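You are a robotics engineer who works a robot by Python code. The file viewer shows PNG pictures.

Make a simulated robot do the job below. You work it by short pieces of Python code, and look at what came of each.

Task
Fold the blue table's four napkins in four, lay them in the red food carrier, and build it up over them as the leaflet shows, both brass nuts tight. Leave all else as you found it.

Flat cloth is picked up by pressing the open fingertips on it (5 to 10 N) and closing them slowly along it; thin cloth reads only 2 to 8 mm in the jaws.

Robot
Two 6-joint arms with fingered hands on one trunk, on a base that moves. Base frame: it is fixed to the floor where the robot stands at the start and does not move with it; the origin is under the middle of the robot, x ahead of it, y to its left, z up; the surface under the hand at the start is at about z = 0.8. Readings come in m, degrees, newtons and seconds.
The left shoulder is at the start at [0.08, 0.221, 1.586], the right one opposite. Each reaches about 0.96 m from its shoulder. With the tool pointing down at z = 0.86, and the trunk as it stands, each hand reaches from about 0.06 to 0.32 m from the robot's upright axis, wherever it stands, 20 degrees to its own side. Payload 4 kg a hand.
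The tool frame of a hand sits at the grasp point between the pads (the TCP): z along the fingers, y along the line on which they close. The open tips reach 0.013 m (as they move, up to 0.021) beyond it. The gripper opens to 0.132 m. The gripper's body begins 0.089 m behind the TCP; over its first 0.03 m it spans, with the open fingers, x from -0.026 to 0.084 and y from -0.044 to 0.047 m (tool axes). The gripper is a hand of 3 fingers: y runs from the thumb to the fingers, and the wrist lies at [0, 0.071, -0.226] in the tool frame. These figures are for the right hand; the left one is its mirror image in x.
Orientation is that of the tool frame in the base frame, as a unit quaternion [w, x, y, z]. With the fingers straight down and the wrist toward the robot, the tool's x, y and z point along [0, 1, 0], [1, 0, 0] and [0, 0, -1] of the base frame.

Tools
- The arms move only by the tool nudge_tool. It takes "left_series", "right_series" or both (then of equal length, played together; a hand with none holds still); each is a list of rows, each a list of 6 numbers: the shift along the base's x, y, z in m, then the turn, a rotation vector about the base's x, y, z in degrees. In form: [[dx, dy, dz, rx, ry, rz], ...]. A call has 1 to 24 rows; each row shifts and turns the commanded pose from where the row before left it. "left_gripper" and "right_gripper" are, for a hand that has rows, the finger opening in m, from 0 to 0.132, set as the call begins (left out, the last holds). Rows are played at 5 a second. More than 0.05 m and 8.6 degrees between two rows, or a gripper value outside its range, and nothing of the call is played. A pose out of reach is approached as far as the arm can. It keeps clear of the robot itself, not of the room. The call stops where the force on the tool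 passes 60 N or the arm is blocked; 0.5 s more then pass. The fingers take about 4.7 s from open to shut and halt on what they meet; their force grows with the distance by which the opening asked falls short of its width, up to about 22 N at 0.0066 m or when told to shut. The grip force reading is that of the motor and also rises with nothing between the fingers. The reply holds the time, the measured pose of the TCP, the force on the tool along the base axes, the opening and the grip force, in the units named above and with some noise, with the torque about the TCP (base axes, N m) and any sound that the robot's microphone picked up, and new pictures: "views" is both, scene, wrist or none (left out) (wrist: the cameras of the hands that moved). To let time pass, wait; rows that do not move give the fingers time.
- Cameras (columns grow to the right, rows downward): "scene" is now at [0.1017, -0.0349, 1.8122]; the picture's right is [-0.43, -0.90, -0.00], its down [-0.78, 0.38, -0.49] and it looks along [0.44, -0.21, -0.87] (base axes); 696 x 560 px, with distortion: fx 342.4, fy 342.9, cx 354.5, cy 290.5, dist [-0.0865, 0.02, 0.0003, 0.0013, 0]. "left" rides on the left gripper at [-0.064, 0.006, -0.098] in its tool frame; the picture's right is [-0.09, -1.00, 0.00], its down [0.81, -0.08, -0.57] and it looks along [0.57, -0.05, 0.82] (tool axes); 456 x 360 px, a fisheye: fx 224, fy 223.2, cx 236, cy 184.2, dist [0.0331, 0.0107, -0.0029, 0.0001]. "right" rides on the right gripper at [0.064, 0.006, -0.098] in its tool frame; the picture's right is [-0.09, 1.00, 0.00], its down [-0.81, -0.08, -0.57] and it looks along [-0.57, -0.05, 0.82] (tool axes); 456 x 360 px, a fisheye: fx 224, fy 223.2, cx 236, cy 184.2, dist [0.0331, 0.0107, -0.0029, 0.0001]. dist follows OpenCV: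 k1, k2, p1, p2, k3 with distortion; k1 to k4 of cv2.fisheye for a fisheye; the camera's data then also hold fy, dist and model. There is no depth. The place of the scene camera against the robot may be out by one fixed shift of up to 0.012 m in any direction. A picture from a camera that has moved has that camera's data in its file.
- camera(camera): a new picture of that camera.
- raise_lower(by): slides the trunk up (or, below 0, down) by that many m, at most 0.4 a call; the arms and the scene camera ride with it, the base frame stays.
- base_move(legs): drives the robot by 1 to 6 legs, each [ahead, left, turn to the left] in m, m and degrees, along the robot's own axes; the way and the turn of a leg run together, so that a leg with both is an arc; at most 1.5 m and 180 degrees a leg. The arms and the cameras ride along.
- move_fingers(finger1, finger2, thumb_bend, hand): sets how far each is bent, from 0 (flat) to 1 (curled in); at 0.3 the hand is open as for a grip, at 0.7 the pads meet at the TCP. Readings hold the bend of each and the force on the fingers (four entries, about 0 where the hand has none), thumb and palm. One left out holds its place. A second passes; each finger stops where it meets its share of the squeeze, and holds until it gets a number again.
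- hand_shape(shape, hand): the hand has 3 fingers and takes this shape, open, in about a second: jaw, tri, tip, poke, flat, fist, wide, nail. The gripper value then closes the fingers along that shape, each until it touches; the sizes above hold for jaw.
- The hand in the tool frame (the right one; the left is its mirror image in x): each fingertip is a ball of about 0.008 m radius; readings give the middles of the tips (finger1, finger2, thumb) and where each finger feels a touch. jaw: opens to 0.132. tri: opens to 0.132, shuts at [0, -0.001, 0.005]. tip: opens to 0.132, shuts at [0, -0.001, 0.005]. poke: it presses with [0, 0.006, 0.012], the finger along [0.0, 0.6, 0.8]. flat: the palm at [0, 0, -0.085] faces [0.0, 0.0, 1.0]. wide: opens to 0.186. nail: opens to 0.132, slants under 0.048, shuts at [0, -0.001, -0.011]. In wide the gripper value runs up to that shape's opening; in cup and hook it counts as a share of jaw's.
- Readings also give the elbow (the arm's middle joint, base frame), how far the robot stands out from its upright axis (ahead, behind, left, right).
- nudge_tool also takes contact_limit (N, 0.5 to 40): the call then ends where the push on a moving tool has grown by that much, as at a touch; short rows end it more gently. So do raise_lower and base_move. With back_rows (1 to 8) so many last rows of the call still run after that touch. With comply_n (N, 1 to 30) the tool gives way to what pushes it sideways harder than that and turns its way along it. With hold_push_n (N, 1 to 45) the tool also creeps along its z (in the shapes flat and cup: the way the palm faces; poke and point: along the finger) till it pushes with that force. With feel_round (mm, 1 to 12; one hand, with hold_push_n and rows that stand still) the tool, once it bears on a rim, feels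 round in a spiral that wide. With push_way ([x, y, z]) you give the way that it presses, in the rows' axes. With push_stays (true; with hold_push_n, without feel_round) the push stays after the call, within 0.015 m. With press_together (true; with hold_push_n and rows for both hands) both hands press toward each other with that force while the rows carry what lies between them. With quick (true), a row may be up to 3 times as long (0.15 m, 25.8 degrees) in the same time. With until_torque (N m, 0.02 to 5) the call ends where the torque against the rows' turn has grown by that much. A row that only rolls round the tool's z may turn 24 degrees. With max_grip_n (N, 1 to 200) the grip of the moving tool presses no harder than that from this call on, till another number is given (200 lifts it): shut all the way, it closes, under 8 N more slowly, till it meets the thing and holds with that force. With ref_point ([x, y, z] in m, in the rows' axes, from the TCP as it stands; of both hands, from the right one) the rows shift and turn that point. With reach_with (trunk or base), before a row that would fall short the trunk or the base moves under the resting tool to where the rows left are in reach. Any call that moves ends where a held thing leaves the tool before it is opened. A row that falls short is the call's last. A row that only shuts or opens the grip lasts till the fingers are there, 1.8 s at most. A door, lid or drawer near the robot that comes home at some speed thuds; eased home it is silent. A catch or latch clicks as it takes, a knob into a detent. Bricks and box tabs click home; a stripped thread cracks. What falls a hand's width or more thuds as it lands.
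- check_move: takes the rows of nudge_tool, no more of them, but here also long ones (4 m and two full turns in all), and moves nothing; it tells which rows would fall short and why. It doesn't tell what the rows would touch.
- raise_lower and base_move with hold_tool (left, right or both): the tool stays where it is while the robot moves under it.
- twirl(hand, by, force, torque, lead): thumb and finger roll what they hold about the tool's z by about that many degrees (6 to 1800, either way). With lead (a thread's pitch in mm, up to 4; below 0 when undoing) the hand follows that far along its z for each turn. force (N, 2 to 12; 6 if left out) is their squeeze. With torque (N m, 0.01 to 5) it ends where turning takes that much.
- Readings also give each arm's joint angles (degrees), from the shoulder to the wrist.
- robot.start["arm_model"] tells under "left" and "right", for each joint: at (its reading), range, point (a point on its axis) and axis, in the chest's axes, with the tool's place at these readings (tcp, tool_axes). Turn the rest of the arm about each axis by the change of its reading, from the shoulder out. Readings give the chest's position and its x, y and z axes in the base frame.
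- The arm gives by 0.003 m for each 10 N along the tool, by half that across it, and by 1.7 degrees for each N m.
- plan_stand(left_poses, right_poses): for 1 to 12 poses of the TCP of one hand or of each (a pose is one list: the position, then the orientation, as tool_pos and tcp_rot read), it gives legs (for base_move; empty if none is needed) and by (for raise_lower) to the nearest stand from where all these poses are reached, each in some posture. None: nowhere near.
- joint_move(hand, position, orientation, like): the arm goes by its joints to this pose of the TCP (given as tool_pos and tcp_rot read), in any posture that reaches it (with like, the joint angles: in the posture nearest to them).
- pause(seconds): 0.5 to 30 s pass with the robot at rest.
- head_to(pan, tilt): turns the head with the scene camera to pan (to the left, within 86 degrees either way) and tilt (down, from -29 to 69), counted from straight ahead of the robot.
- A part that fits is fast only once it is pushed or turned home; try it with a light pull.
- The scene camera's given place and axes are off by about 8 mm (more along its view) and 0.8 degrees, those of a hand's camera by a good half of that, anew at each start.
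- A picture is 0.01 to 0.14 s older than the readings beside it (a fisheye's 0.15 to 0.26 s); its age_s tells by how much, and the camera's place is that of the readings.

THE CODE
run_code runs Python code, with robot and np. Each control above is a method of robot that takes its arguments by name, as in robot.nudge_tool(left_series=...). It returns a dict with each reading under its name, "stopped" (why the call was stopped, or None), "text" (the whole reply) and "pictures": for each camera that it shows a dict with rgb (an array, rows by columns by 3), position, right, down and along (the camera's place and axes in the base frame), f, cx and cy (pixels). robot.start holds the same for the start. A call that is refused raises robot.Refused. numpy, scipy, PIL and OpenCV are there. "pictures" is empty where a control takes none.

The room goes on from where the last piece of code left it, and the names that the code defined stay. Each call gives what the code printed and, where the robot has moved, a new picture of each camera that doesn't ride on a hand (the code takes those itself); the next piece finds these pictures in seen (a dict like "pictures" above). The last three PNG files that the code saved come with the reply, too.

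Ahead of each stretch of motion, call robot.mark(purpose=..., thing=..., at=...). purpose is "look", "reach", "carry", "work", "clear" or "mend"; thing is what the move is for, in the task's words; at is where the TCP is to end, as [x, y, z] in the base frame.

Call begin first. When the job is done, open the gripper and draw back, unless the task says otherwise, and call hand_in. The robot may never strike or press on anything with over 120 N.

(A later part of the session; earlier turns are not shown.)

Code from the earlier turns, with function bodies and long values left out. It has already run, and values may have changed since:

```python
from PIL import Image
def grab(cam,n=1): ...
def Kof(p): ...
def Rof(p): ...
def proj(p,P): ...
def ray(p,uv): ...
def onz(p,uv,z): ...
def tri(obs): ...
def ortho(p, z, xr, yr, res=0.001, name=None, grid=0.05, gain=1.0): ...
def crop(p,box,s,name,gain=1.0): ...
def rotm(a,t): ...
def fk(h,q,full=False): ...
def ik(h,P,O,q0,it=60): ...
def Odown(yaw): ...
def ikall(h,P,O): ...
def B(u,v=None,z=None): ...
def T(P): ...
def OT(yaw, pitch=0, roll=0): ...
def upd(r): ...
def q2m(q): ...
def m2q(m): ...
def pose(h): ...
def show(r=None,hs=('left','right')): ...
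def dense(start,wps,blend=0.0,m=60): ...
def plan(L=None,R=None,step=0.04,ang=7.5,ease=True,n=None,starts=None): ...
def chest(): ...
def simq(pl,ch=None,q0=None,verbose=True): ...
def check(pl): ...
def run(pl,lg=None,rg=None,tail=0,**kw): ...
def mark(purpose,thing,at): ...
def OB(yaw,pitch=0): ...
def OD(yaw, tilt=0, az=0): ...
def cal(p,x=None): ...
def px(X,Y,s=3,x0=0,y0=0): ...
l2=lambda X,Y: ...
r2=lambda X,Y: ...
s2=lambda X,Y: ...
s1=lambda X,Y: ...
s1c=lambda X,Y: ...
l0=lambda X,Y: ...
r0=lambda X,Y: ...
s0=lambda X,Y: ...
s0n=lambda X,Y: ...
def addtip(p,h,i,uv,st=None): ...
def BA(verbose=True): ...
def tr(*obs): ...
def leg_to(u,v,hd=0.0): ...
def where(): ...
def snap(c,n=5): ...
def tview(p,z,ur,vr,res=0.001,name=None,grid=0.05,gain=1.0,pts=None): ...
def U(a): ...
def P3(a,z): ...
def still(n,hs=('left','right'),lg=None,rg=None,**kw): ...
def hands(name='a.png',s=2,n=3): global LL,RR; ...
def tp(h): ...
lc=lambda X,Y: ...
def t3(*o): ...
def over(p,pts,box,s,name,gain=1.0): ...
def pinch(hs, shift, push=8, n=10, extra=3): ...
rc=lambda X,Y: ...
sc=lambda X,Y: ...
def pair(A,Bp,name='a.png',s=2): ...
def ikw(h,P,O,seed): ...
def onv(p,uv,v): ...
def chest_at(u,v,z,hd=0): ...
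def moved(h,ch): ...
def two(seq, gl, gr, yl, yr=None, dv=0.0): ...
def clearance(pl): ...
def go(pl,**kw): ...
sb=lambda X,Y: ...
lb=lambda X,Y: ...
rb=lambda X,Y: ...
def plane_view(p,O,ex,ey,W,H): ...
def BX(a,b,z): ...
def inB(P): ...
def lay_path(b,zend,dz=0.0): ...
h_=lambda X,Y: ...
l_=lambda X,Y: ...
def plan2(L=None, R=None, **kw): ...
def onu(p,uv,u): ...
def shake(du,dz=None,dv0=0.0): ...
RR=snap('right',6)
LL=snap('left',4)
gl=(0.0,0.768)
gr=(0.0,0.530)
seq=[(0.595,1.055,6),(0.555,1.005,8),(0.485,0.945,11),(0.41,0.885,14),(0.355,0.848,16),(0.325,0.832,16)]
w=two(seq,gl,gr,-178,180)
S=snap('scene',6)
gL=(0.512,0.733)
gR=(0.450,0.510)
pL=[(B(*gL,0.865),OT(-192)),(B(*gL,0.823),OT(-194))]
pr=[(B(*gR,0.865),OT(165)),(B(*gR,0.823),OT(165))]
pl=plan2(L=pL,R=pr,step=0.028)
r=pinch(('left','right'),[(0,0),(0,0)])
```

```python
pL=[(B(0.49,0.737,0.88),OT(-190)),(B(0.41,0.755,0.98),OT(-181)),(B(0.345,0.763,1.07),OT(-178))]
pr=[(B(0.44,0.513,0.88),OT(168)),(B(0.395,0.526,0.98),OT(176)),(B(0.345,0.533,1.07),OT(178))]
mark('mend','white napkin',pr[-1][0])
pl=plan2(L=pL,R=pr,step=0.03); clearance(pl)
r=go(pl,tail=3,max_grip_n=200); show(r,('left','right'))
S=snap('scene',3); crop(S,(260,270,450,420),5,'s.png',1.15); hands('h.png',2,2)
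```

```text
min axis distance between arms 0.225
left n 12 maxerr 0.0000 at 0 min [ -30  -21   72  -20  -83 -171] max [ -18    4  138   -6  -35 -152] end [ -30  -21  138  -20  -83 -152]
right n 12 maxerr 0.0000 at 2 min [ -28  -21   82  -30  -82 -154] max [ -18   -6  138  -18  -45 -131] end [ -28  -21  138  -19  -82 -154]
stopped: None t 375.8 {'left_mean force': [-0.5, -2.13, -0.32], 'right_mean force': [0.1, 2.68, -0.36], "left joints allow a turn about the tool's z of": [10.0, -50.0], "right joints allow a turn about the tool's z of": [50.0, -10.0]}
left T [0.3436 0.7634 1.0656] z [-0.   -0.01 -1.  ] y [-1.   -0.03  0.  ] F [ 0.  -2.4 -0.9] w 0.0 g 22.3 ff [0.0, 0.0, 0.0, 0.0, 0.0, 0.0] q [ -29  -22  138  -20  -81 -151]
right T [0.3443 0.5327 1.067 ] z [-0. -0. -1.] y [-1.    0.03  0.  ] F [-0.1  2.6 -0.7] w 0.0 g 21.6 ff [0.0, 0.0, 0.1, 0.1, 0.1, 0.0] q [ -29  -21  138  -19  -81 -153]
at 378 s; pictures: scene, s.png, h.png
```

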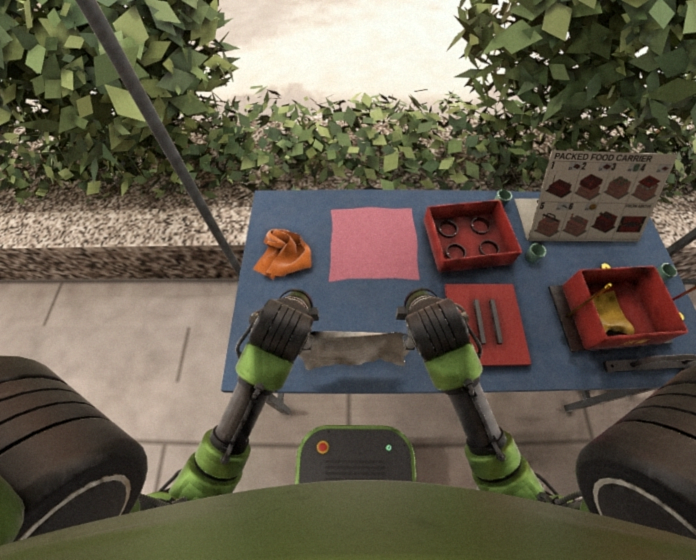

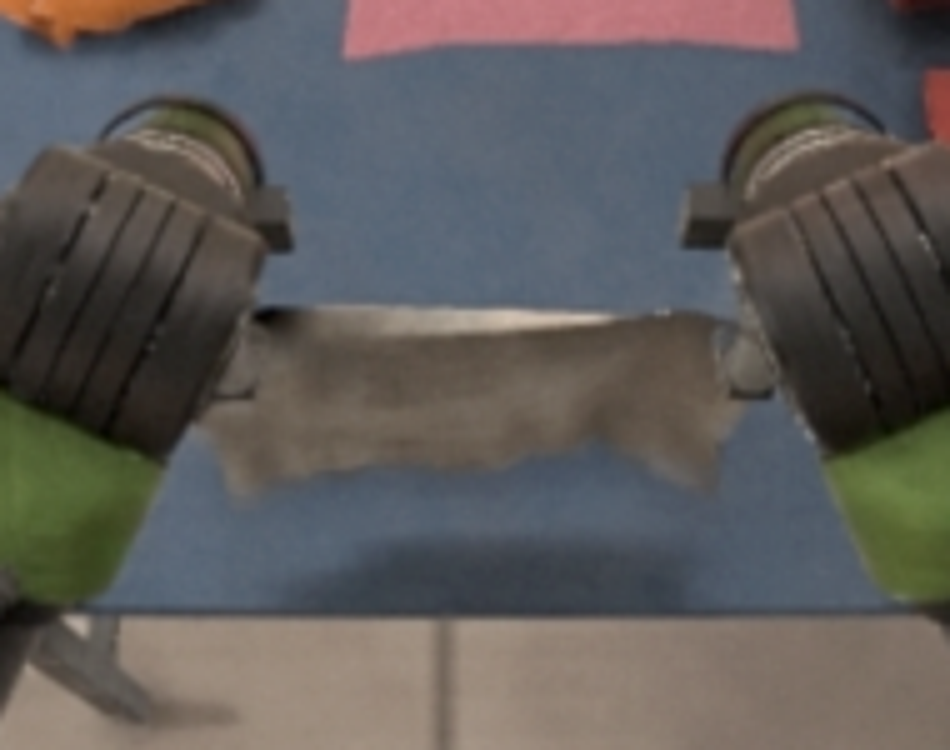

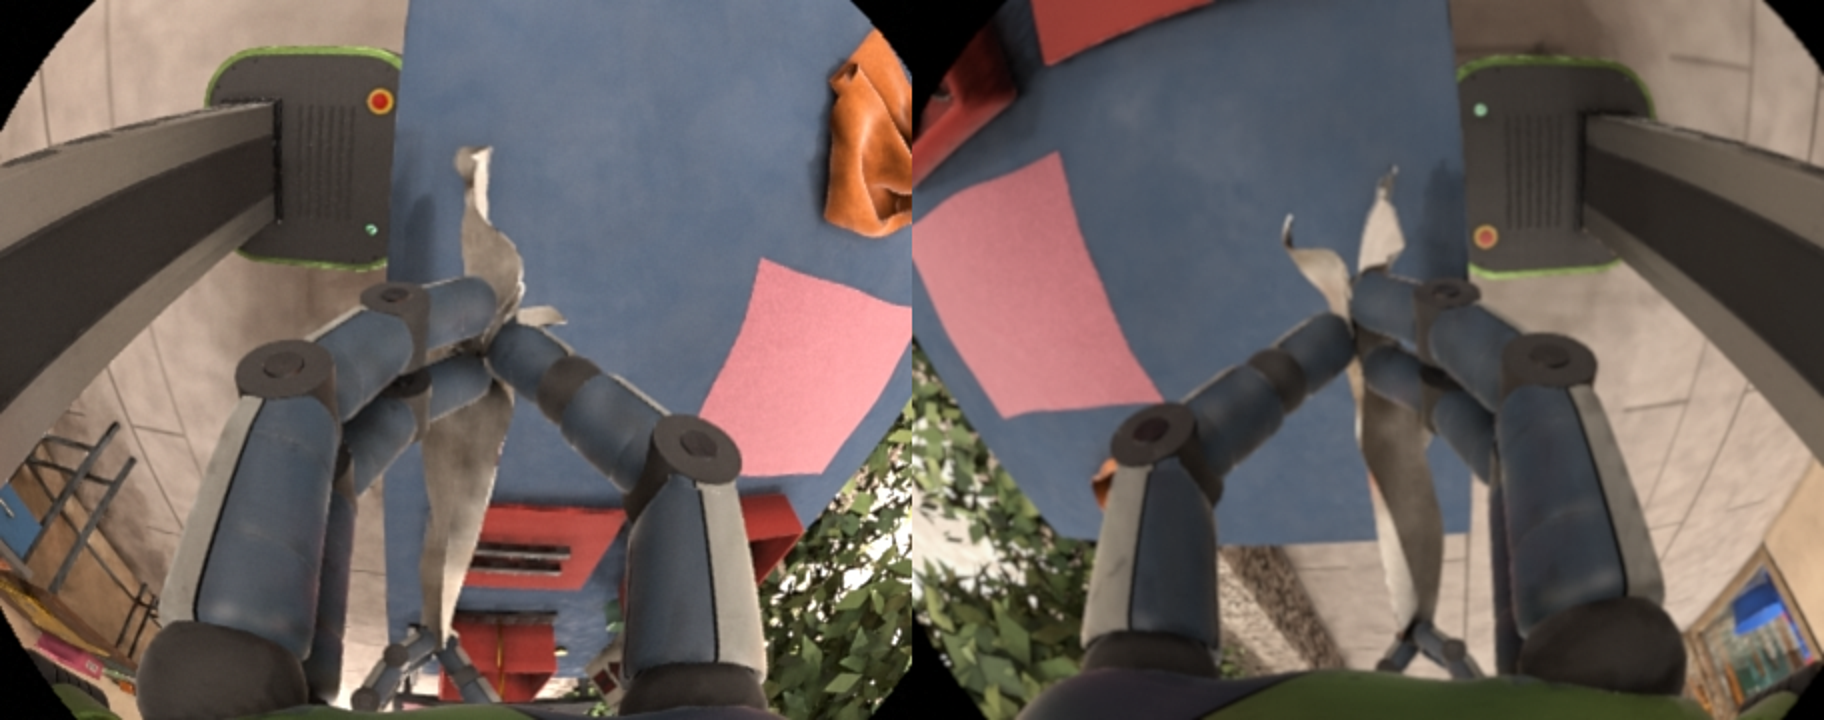

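```python
gl=(0.0,0.763); gr=(0.0,0.533)
seq=[(0.335,1.05,0),(0.365,1.015,-2),(0.425,0.96,-4),(0.495,0.90,-4),(0.555,0.855,-3),(0.588,0.836,0),(0.582,0.822,0)]
w=two(seq,gl,gr,-178,178)
pl=plan2(**w,step=0.028); simq(pl); check(pl); clearance(pl)
```

```text
left n 15 maxerr 0.0000 at 14 min [ -31  -23   59  -21  -82 -157] max [ -14   14  138  -14  -36 -150] end [ -14   14   59  -18  -36 -152]
right n 15 maxerr 0.0000 at 14 min [ -29  -23   59  -19  -81 -158] max [ -14   14  138  -13  -35 -152] end [ -14   14   59  -17  -35 -154]
every row is in reach
left fingertips at the last pose, as now bent (base frame): [[0.73, 0.635, 0.817], [0.726, 0.611, 0.816], [0.742, 0.62, 0.818]]
right fingertips at the last pose, as now bent (base frame): [[0.676, 0.386, 0.817], [0.681, 0.409, 0.816], [0.694, 0.394, 0.818]]
min axis distance between arms 0.225
at 378 s; pictures: scene
```

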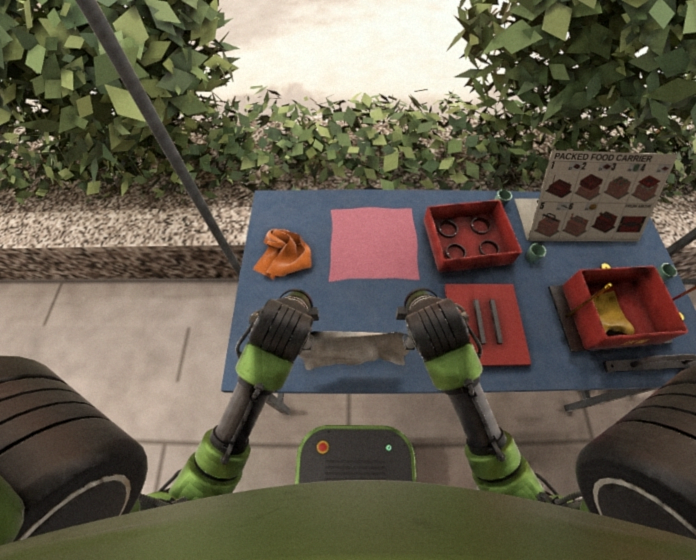

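```python
mark('mend','white napkin',w['R'][-1][0])
r=run(pl,tail=1); show(r,('left','right'))
S=snap('scene',4); tview(S,0.803,(0.26,0.68),(0.44,0.86),0.0005,'t.png',0.05,1.1); hands('h.png',2,2)
```

```text
stopped: None t 381.8 {"left joints allow a turn about the tool's z of": [10.0, -80.0], "right joints allow a turn about the tool's z of": [80.0, -10.0]}
left T [0.5825 0.763  0.8216] z [-0.01  0.   -1.  ] y [-1.   -0.03  0.01] F [ 0.5 -1.6  0.3] w 0.0 g 21.8 ff [0.0, 0.0, 0.1, 0.0, 0.1, 0.0] q [ -14   14   60  -18  -36 -153]
right T [0.583  0.5329 0.821 ] z [-0. -0. -1.] y [-1.    0.03  0.  ] F [-0.1  2.  -0.3] w 0.0 g 22.1 ff [0.0, 0.0, 0.1, 0.0, 0.1, 0.0] q [ -14   14   59  -17  -36 -154]
at 382 s; pictures: scene, t.png, h.png
```

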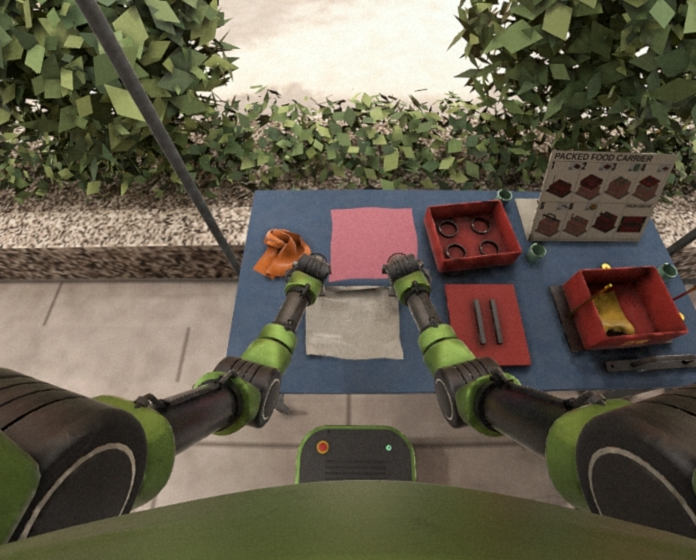

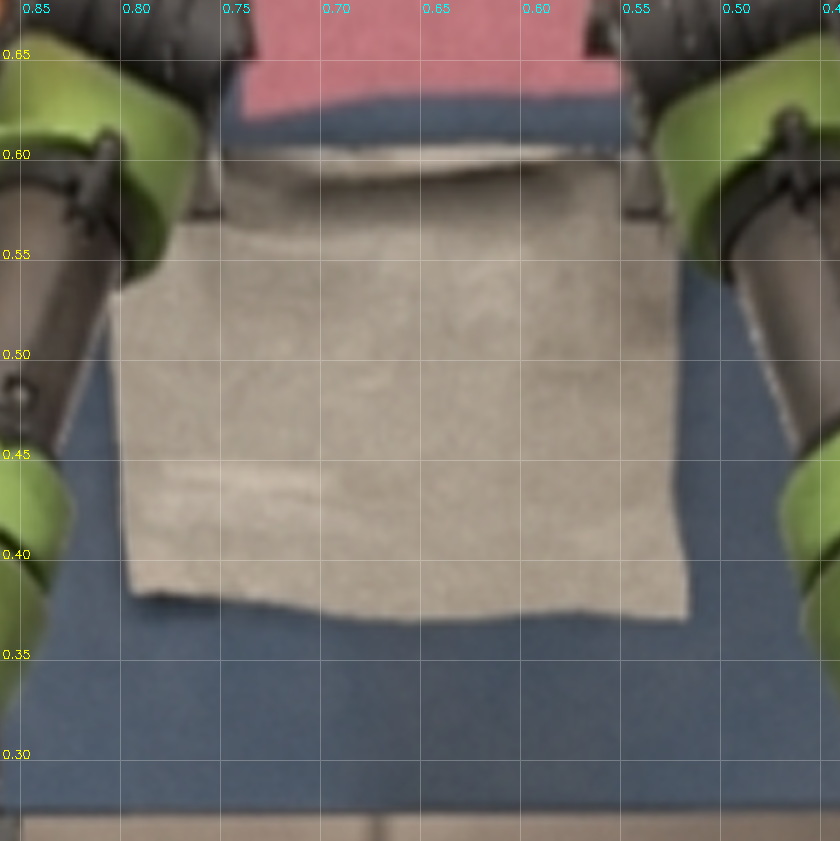

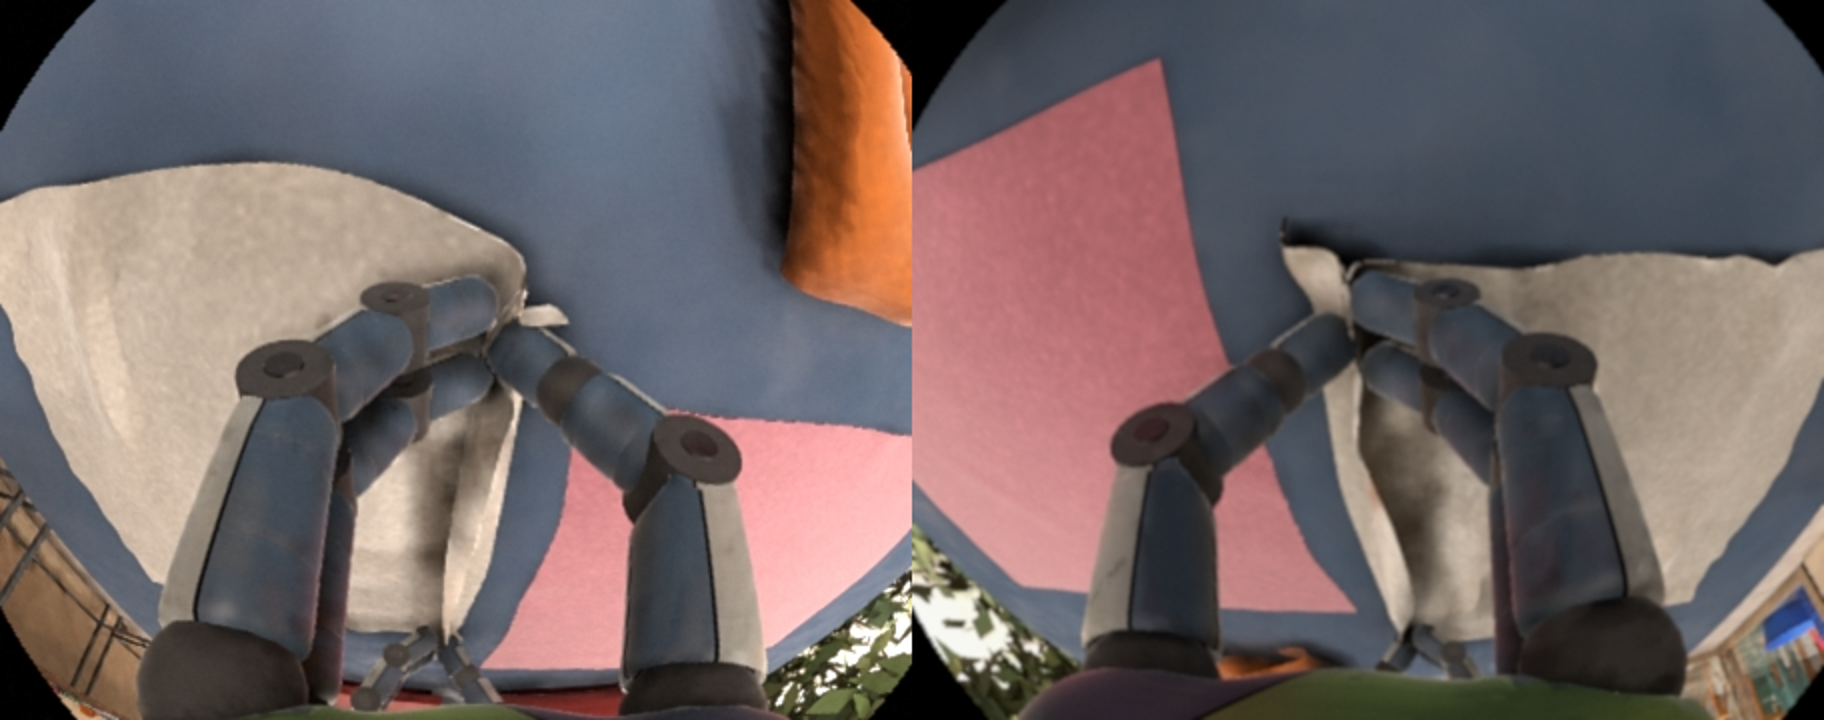

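```python
mark('reach','white napkin',B(0.50,0.54,0.88))
r=still(4,lg=0.046,rg=0.046)
pL=[(B(0.582,0.765,0.865),OT(-178)),(B(0.50,0.785,0.895),OT(-180))]
pr=[(B(0.582,0.531,0.865),OT(178)),(B(0.50,0.525,0.895),OT(180))]
pl=plan2(L=pL,R=pr,step=0.03)
r=go(pl,tail=2); show(r,('left','right'))
S=snap('scene',6); tview(S,0.803,(0.30,0.70),(0.45,0.87),0.0004,'t.png',0.05,1.1); hands('h.png',2,4)
```

```text
left n 6 maxerr 0.0000 at 0 min [ -14   -3   59  -18  -51 -162] max [ -14   14   93  -12  -36 -153] end [ -14   -3   93  -12  -51 -162]
right n 6 maxerr 0.0000 at 0 min [ -15   -3   59  -17  -51 -161] max [ -14   14   92  -12  -36 -155] end [ -15   -3   92  -12  -51 -161]
stopped: None t 385.8 {'left_mean force': [0.23, -0.31, -0.31], 'right_mean force': [0.33, 0.0, -0.19], "left joints allow a turn about the tool's z of": [0.0, -120.0], "right joints allow a turn about the tool's z of": [120.0, 0.0]}
left T [0.4999 0.7855 0.8954] z [ 0.01  0.   -1.  ] y [-1.   -0.01 -0.01] F [ 0.6 -0.4 -0.8] w 0.0462 g 0.0 ff [0.0, 0.1, 0.0, 0.0, 0.1, 0.1] q [ -14   -4   94  -12  -51 -161]
right T [0.4995 0.5253 0.8957] z [ 0. -0. -1.] y [-1.    0.01 -0.  ] F [ 1.   0.3 -0.6] w 0.0459 g 0.0 ff [0.0, 0.0, 0.1, 0.0, 0.0, 0.0] q [ -16   -3   93  -13  -52 -160]
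at 386 s; pictures: scene, t.png, h.png
```

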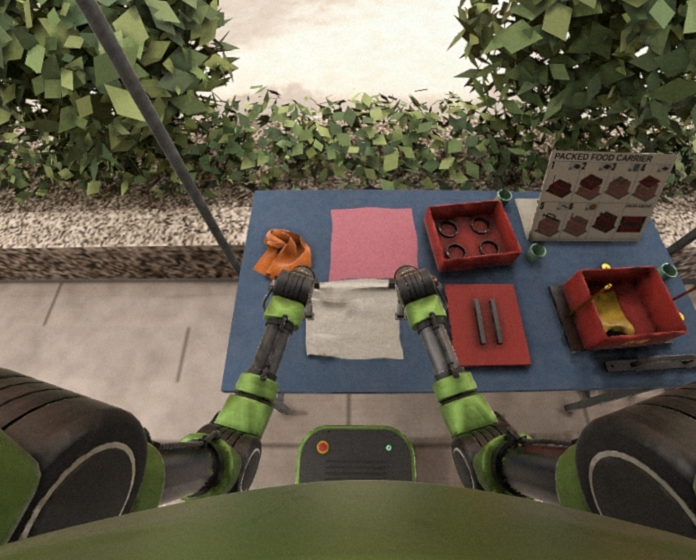

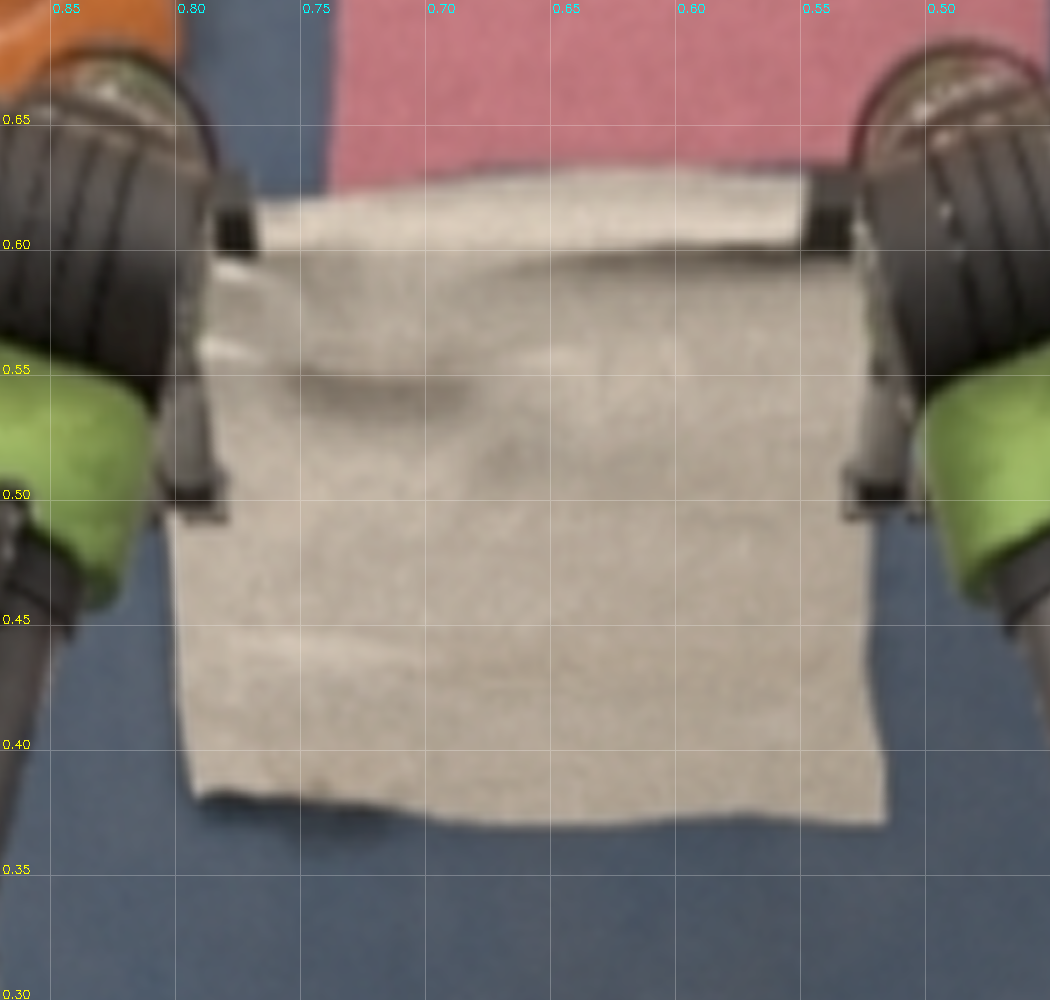

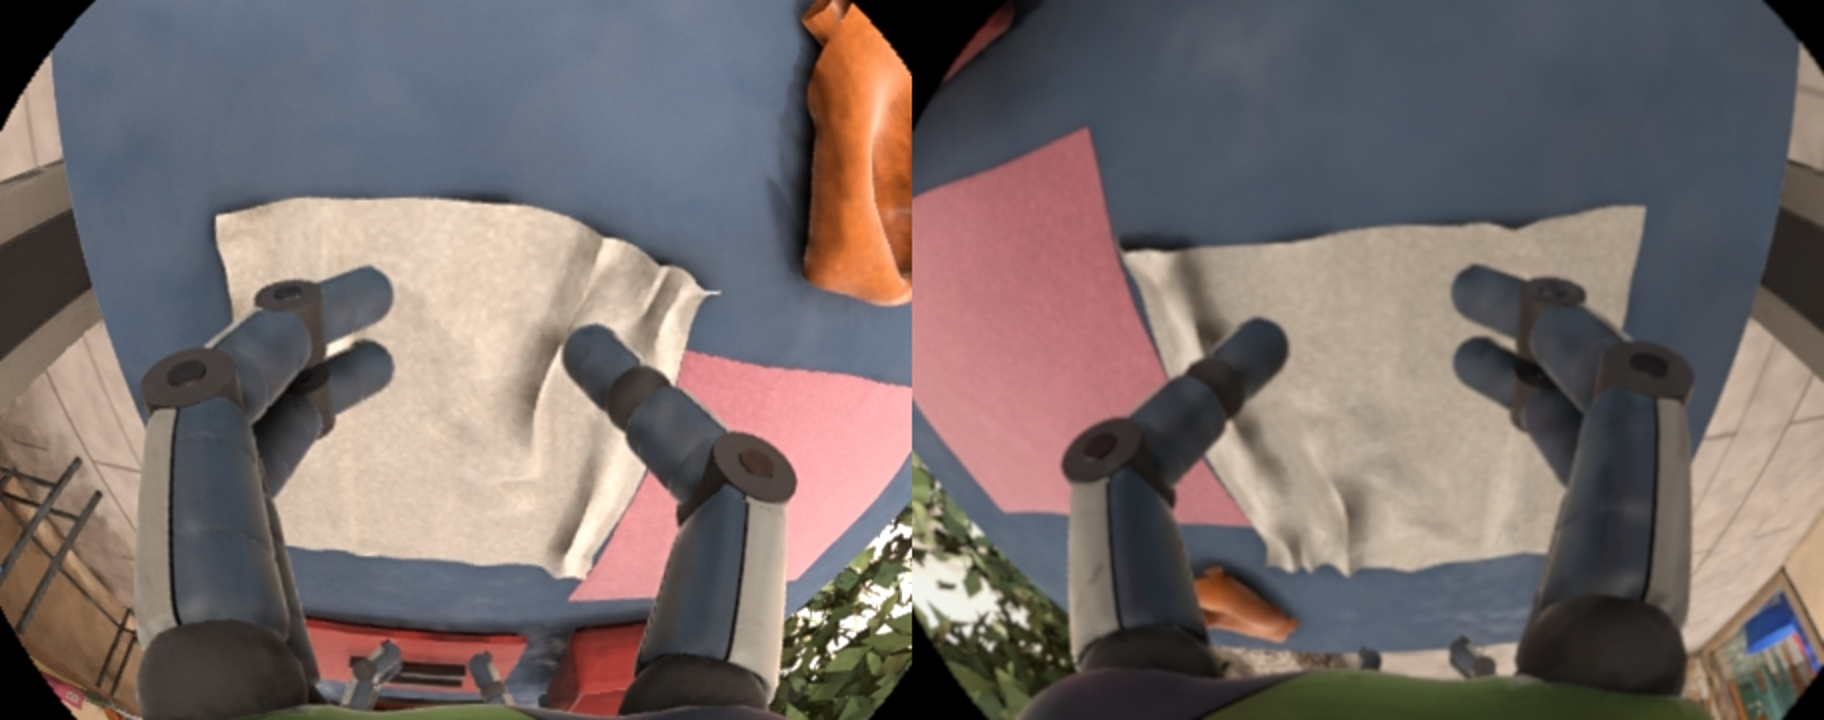

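```python
tview(LL,0.802,(0.35,0.65),(0.72,0.85),0.0003,'l.png',0.02,1.05); tview(RR,0.802,(0.35,0.65),(0.48,0.61),0.0003,'r.png',0.02,1.15)
Image.fromarray(np.hstack([np.array(Image.open('l.png')),np.array(Image.open('r.png'))])).save('p.png')
import os; os.remove('l.png'); os.remove('r.png')
```

```text
at 386 s; pictures: p.png
```

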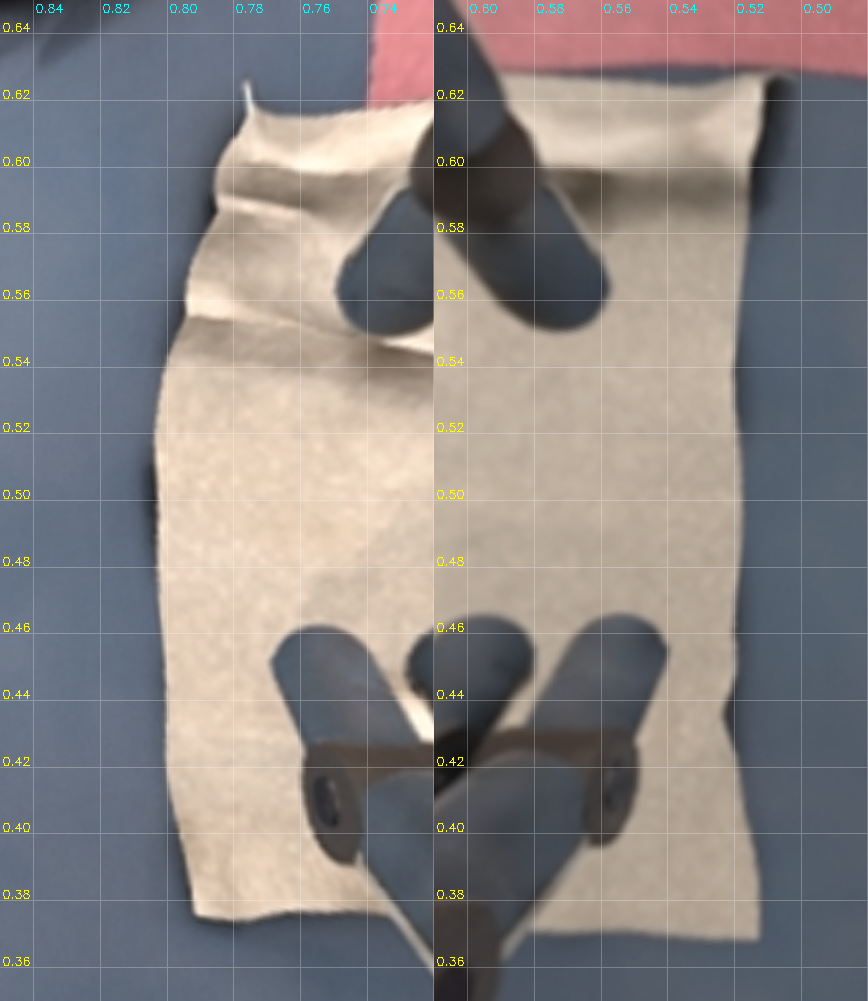

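```python
gl=(0.517,0.781); gr=(0.510,0.540)
mark('reach','white napkin',B(*gr,0.815))
pl=plan2(L=[(B(*gl,0.86),OT(-181)),(B(*gl,0.823),OT(-181.5))],R=[(B(*gr,0.86),OT(179)),(B(*gr,0.823),OT(178.5))],step=0.028)
r=go(pl,tail=1)
r=still(6,hold_push_n=8); show(r,('left','right'))
hands('p.png',2,1)
mark('work','white napkin',B(gr[0]+0.085,gr[1],0.955))
r=pinch(('left','right'),[(0,0),(0,0)]); show(r,('left','right'))
w=two([(0.012,0.86,0),(0.05,0.925,0),(0.085,0.957,0)],gl,gr,-181.5,178.5,dv=0.0015)
r=go(plan2(**w,step=0.028),tail=2,max_grip_n=200); show(r,('left','right'))
S=snap('scene',2); crop(S,(270,220,440,360),6,'s.png',1.15); hands('h.png',2,2)
```

```text
left n 4 maxerr 0.0000 at 3 min [ -14   -3   75  -13  -51 -162] max [ -13    2   93  -12  -38 -160] end [ -13    2   75  -13  -38 -160]
right n 4 maxerr 0.0000 at 3 min [ -17   -3   75  -18  -51 -160] max [ -16    2   92  -13  -40 -151] end [ -17    2   75  -18  -40 -151]
stopped: None t 389.1 {'left_mean force': [-0.32, 0.57, 5.34], 'right_mean force': [-0.17, -0.04, 5.17], "left joints allow a turn about the tool's z of": [0.0, -340.0], "right joints allow a turn about the tool's z of": [340.0, -10.0]}
left T [0.5178 0.7802 0.8153] z [ 0.  0. -1.] y [-1.    0.02 -0.  ] F [-0.6  1.1  7.9] w 0.0467 g 0.0 ff [0.0, 0.0, 0.1, 0.1, 0.0, 0.0] q [ -14    3   73  -14  -37 -159]
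right T [0.5099 0.5397 0.8149] z [ 0.  0. -1.] y [-1.    0.02 -0.  ] F [-0.5 -0.3  8.8] w 0.0456 g 0.1 ff [0.0, 0.0, 0.1, 0.1, 0.0, 0.0] q [ -17    3   73  -18  -38 -151]
stopped: None t 394.8 {'left_mean force': [0.47, 0.56, 7.75], 'right_mean force': [-0.9, 0.18, 7.75], "left joints allow a turn about the tool's z of": [0.0, -340.0], "right joints allow a turn about the tool's z of": [340.0, -10.0]}
left T [0.5181 0.7802 0.8153] z [ 0.  0. -1.] y [-1.    0.03 -0.  ] F [-0.6  0.9  9.6] w 0.0 g 6.8 ff [0.0, 0.0, 0.0, 0.1, 0.0, 0.0] q [ -14    2   73  -14  -37 -159]
right T [0.5099 0.5401 0.8152] z [ 0.    0.01 -1.  ] y [-1.    0.02 -0.  ] F [-0.3  0.4  7.4] w 0.0 g 6.7 ff [0.0, 0.0, 0.0, 0.0, 0.0, 0.1] q [ -17    3   73  -18  -38 -152]
left n 8 maxerr 0.0001 at 8 min [ -14    2   72  -14  -58 -168] max [ -11   12   86   -8  -37 -159] end [ -11   12   85   -8  -58 -168]
right n 8 maxerr 0.0001 at 8 min [ -17    3   72  -18  -59 -162] max [ -14   12   86  -12  -38 -152] end [ -14   12   85  -12  -59 -162]
stopped: None t 397.4 {'left_mean force': [0.07, -0.06, -0.49], 'right_mean force': [0.16, 1.06, -0.49], "left joints allow a turn about the tool's z of": [0.0, -120.0], "right joints allow a turn about the tool's z of": [120.0, 0.0]}
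left T [0.6014 0.7795 0.9528] z [-0.  0. -1.] y [-1.    0.03  0.  ] F [-0.4 -0.2 -0.6] w 0.0 g 21.5 ff [0.0, 0.1, 0.1, 0.1, 0.1, 0.0] q [ -11   12   85   -8  -58 -168]
right T [0.5948 0.5411 0.9537] z [-0. -0. -1.] y [-1.    0.03  0.  ] F [-0.5  1.2 -0.7] w 0.0 g 21.9 ff [0.0, 0.1, 0.1, 0.0, 0.1, 0.1] q [ -15   12   85  -12  -58 -162]
at 398 s; pictures: scene, p.png, s.png, h.png
```

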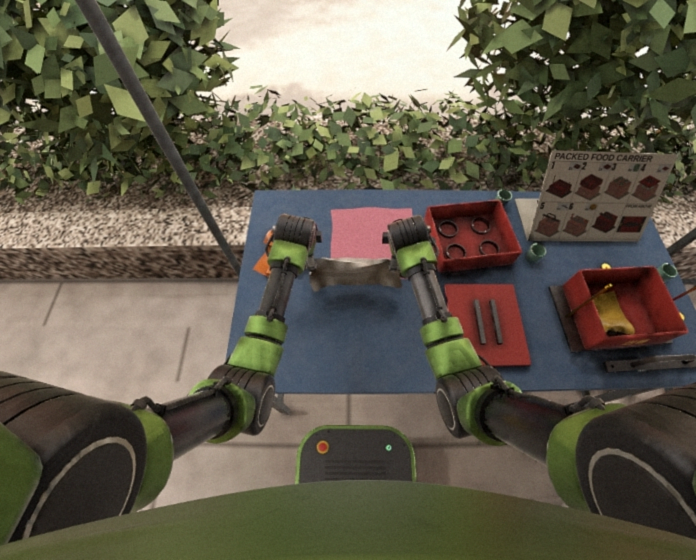

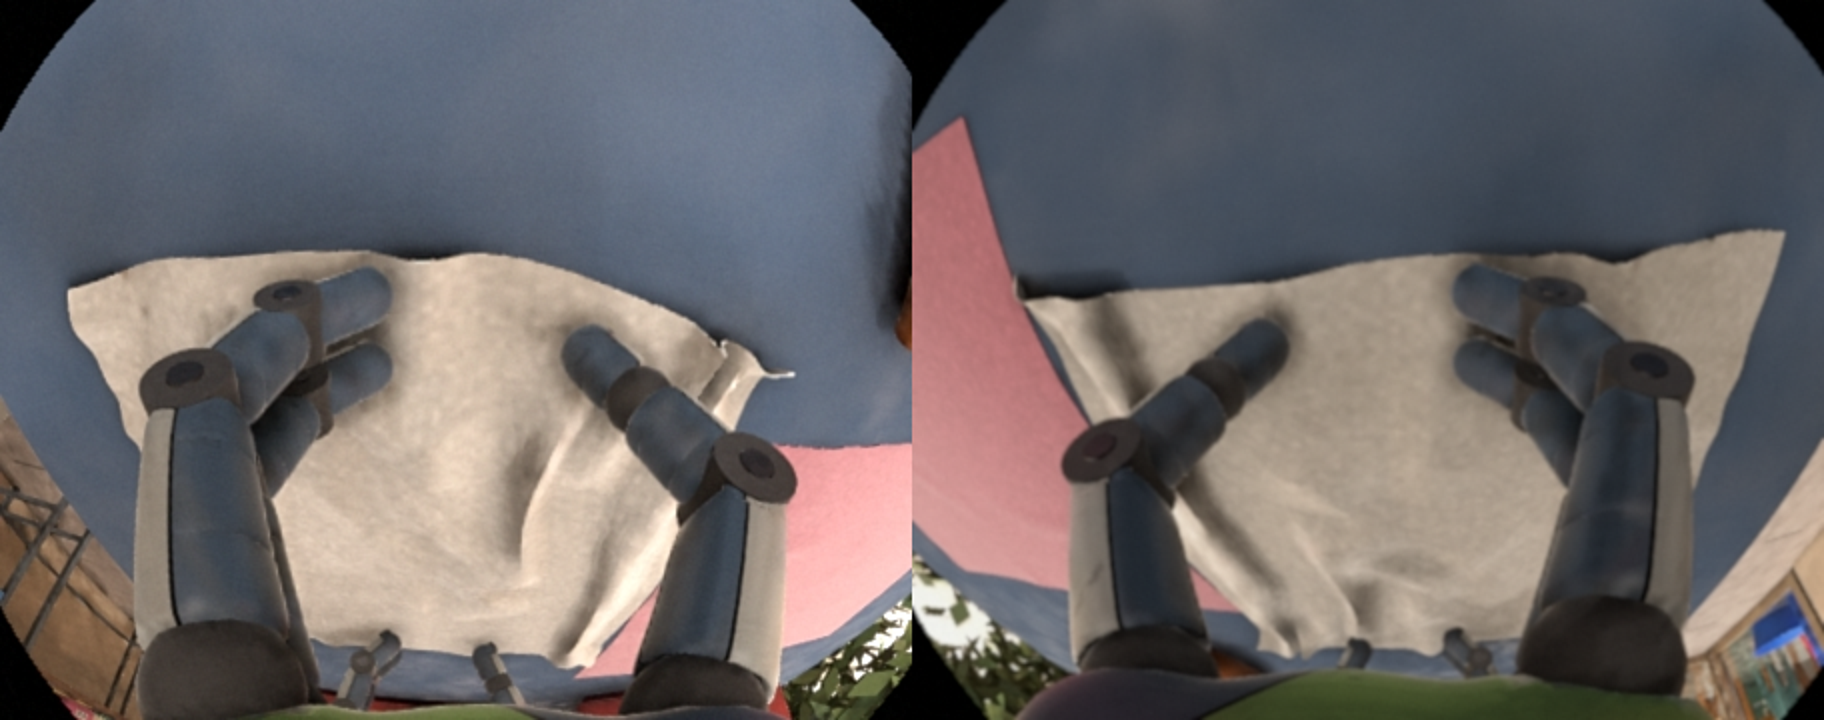

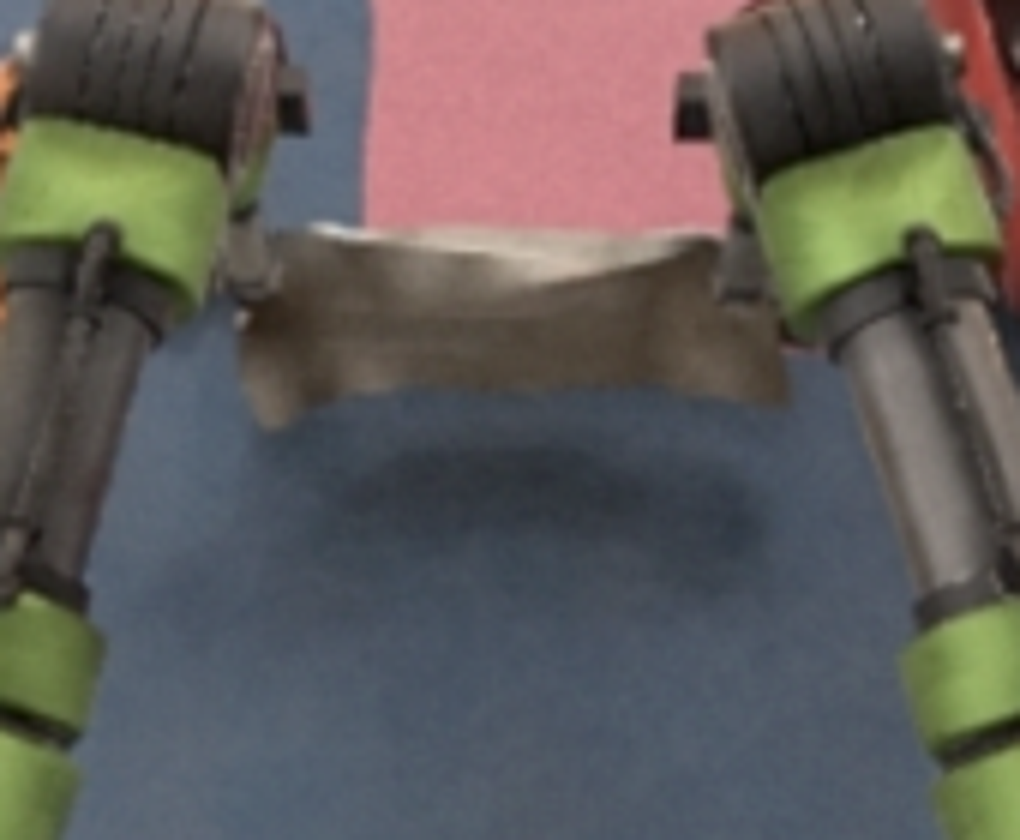

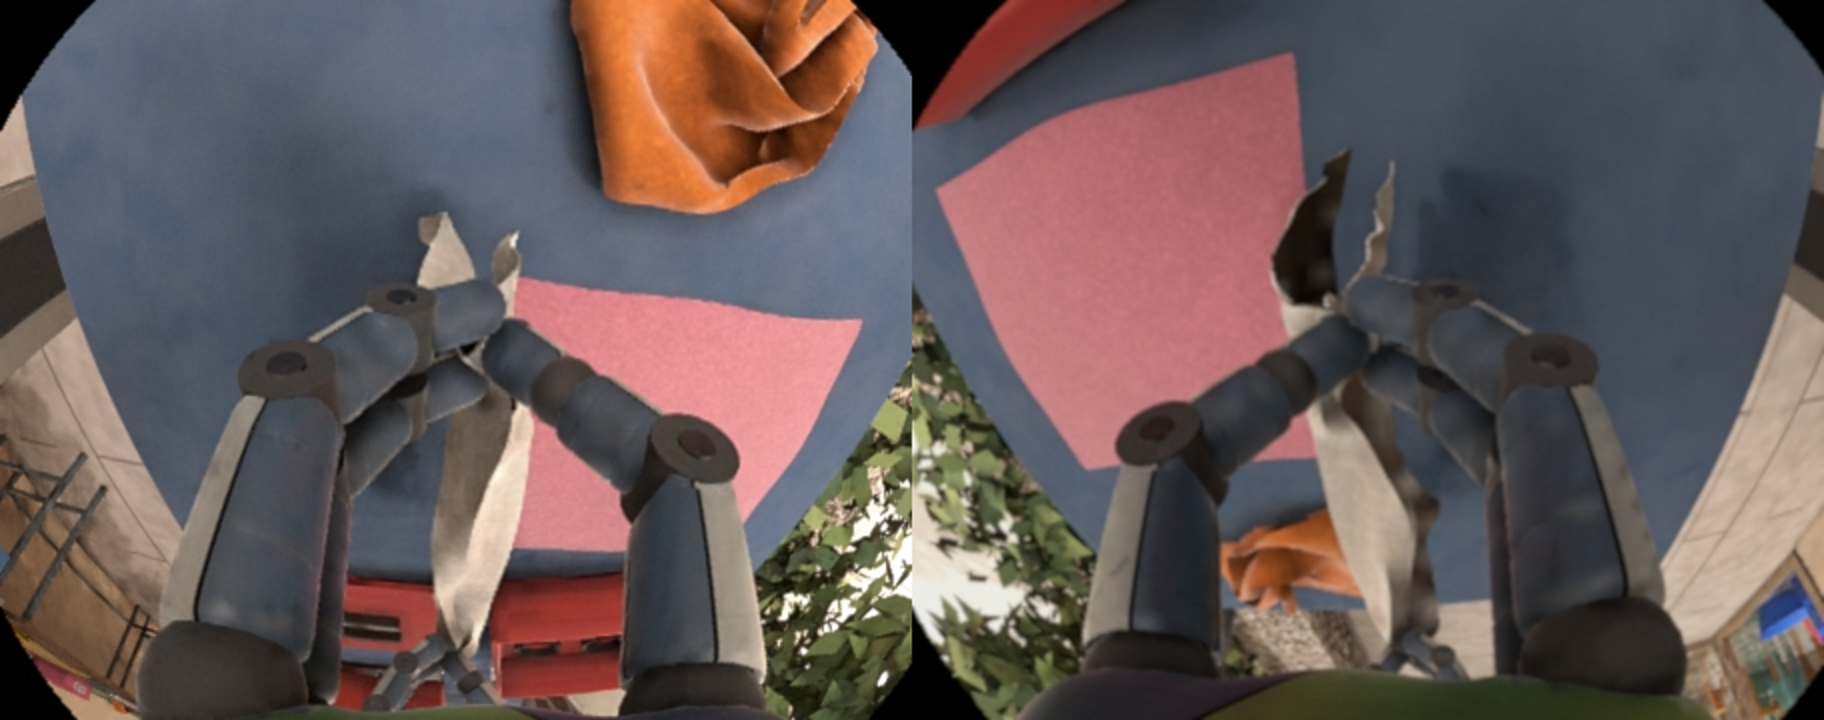

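```python
w=two([(0.062,0.932,4),(0.005,0.89,12),(-0.05,0.85,20),(-0.082,0.828,25)],gl,gr,-181.5,178.5,dv=-0.001)
mark('work','white napkin',w['R'][-1][0])
r=go(plan2(**w,step=0.028),tail=2); show(r,('left','right'))
S=snap('scene',3); tview(S,0.806,(0.36,0.66),(0.46,0.86),0.0004,'t.png',0.05,1.1); hands('h.png',2,2)
```

```text
left n 9 maxerr 0.0002 at 6 min [ -24  -19   85  -79  -57 -168] max [-11  12  92  -8 -21 -92] end [-24 -19  87 -79 -22 -92]
right n 9 maxerr 0.0001 at 6 min [ -30  -18   85  -79  -58 -162] max [-15  12  92 -12 -27 -88] end [-30 -18  86 -79 -28 -88]
stopped: None t 401.3 {'left_mean force': [1.13, -1.21, -2.28], 'right_mean force': [0.36, 0.4, -0.84], "left joints allow a turn about the tool's z of": [10.0, -330.0], "right joints allow a turn about the tool's z of": [320.0, -20.0]}
left T [0.4341 0.7829 0.8281] z [ 0.42 -0.01 -0.91] y [-0.91  0.03 -0.42] F [ 1.3 -0.6 -1.9] w 0.0 g 21.6 ff [0.1, 0.0, 0.0, 0.0, 0.0, 0.1] q [-24 -20  87 -79 -21 -92]
right T [0.4278 0.5392 0.8282] z [ 0.42 -0.   -0.91] y [-0.91  0.03 -0.42] F [ 0.3  0.5 -0.9] w 0.0 g 22.4 ff [0.1, 0.1, 0.0, 0.1, 0.0, 0.0] q [-31 -18  86 -78 -29 -88]
at 401 s; pictures: scene, t.png, h.png
```

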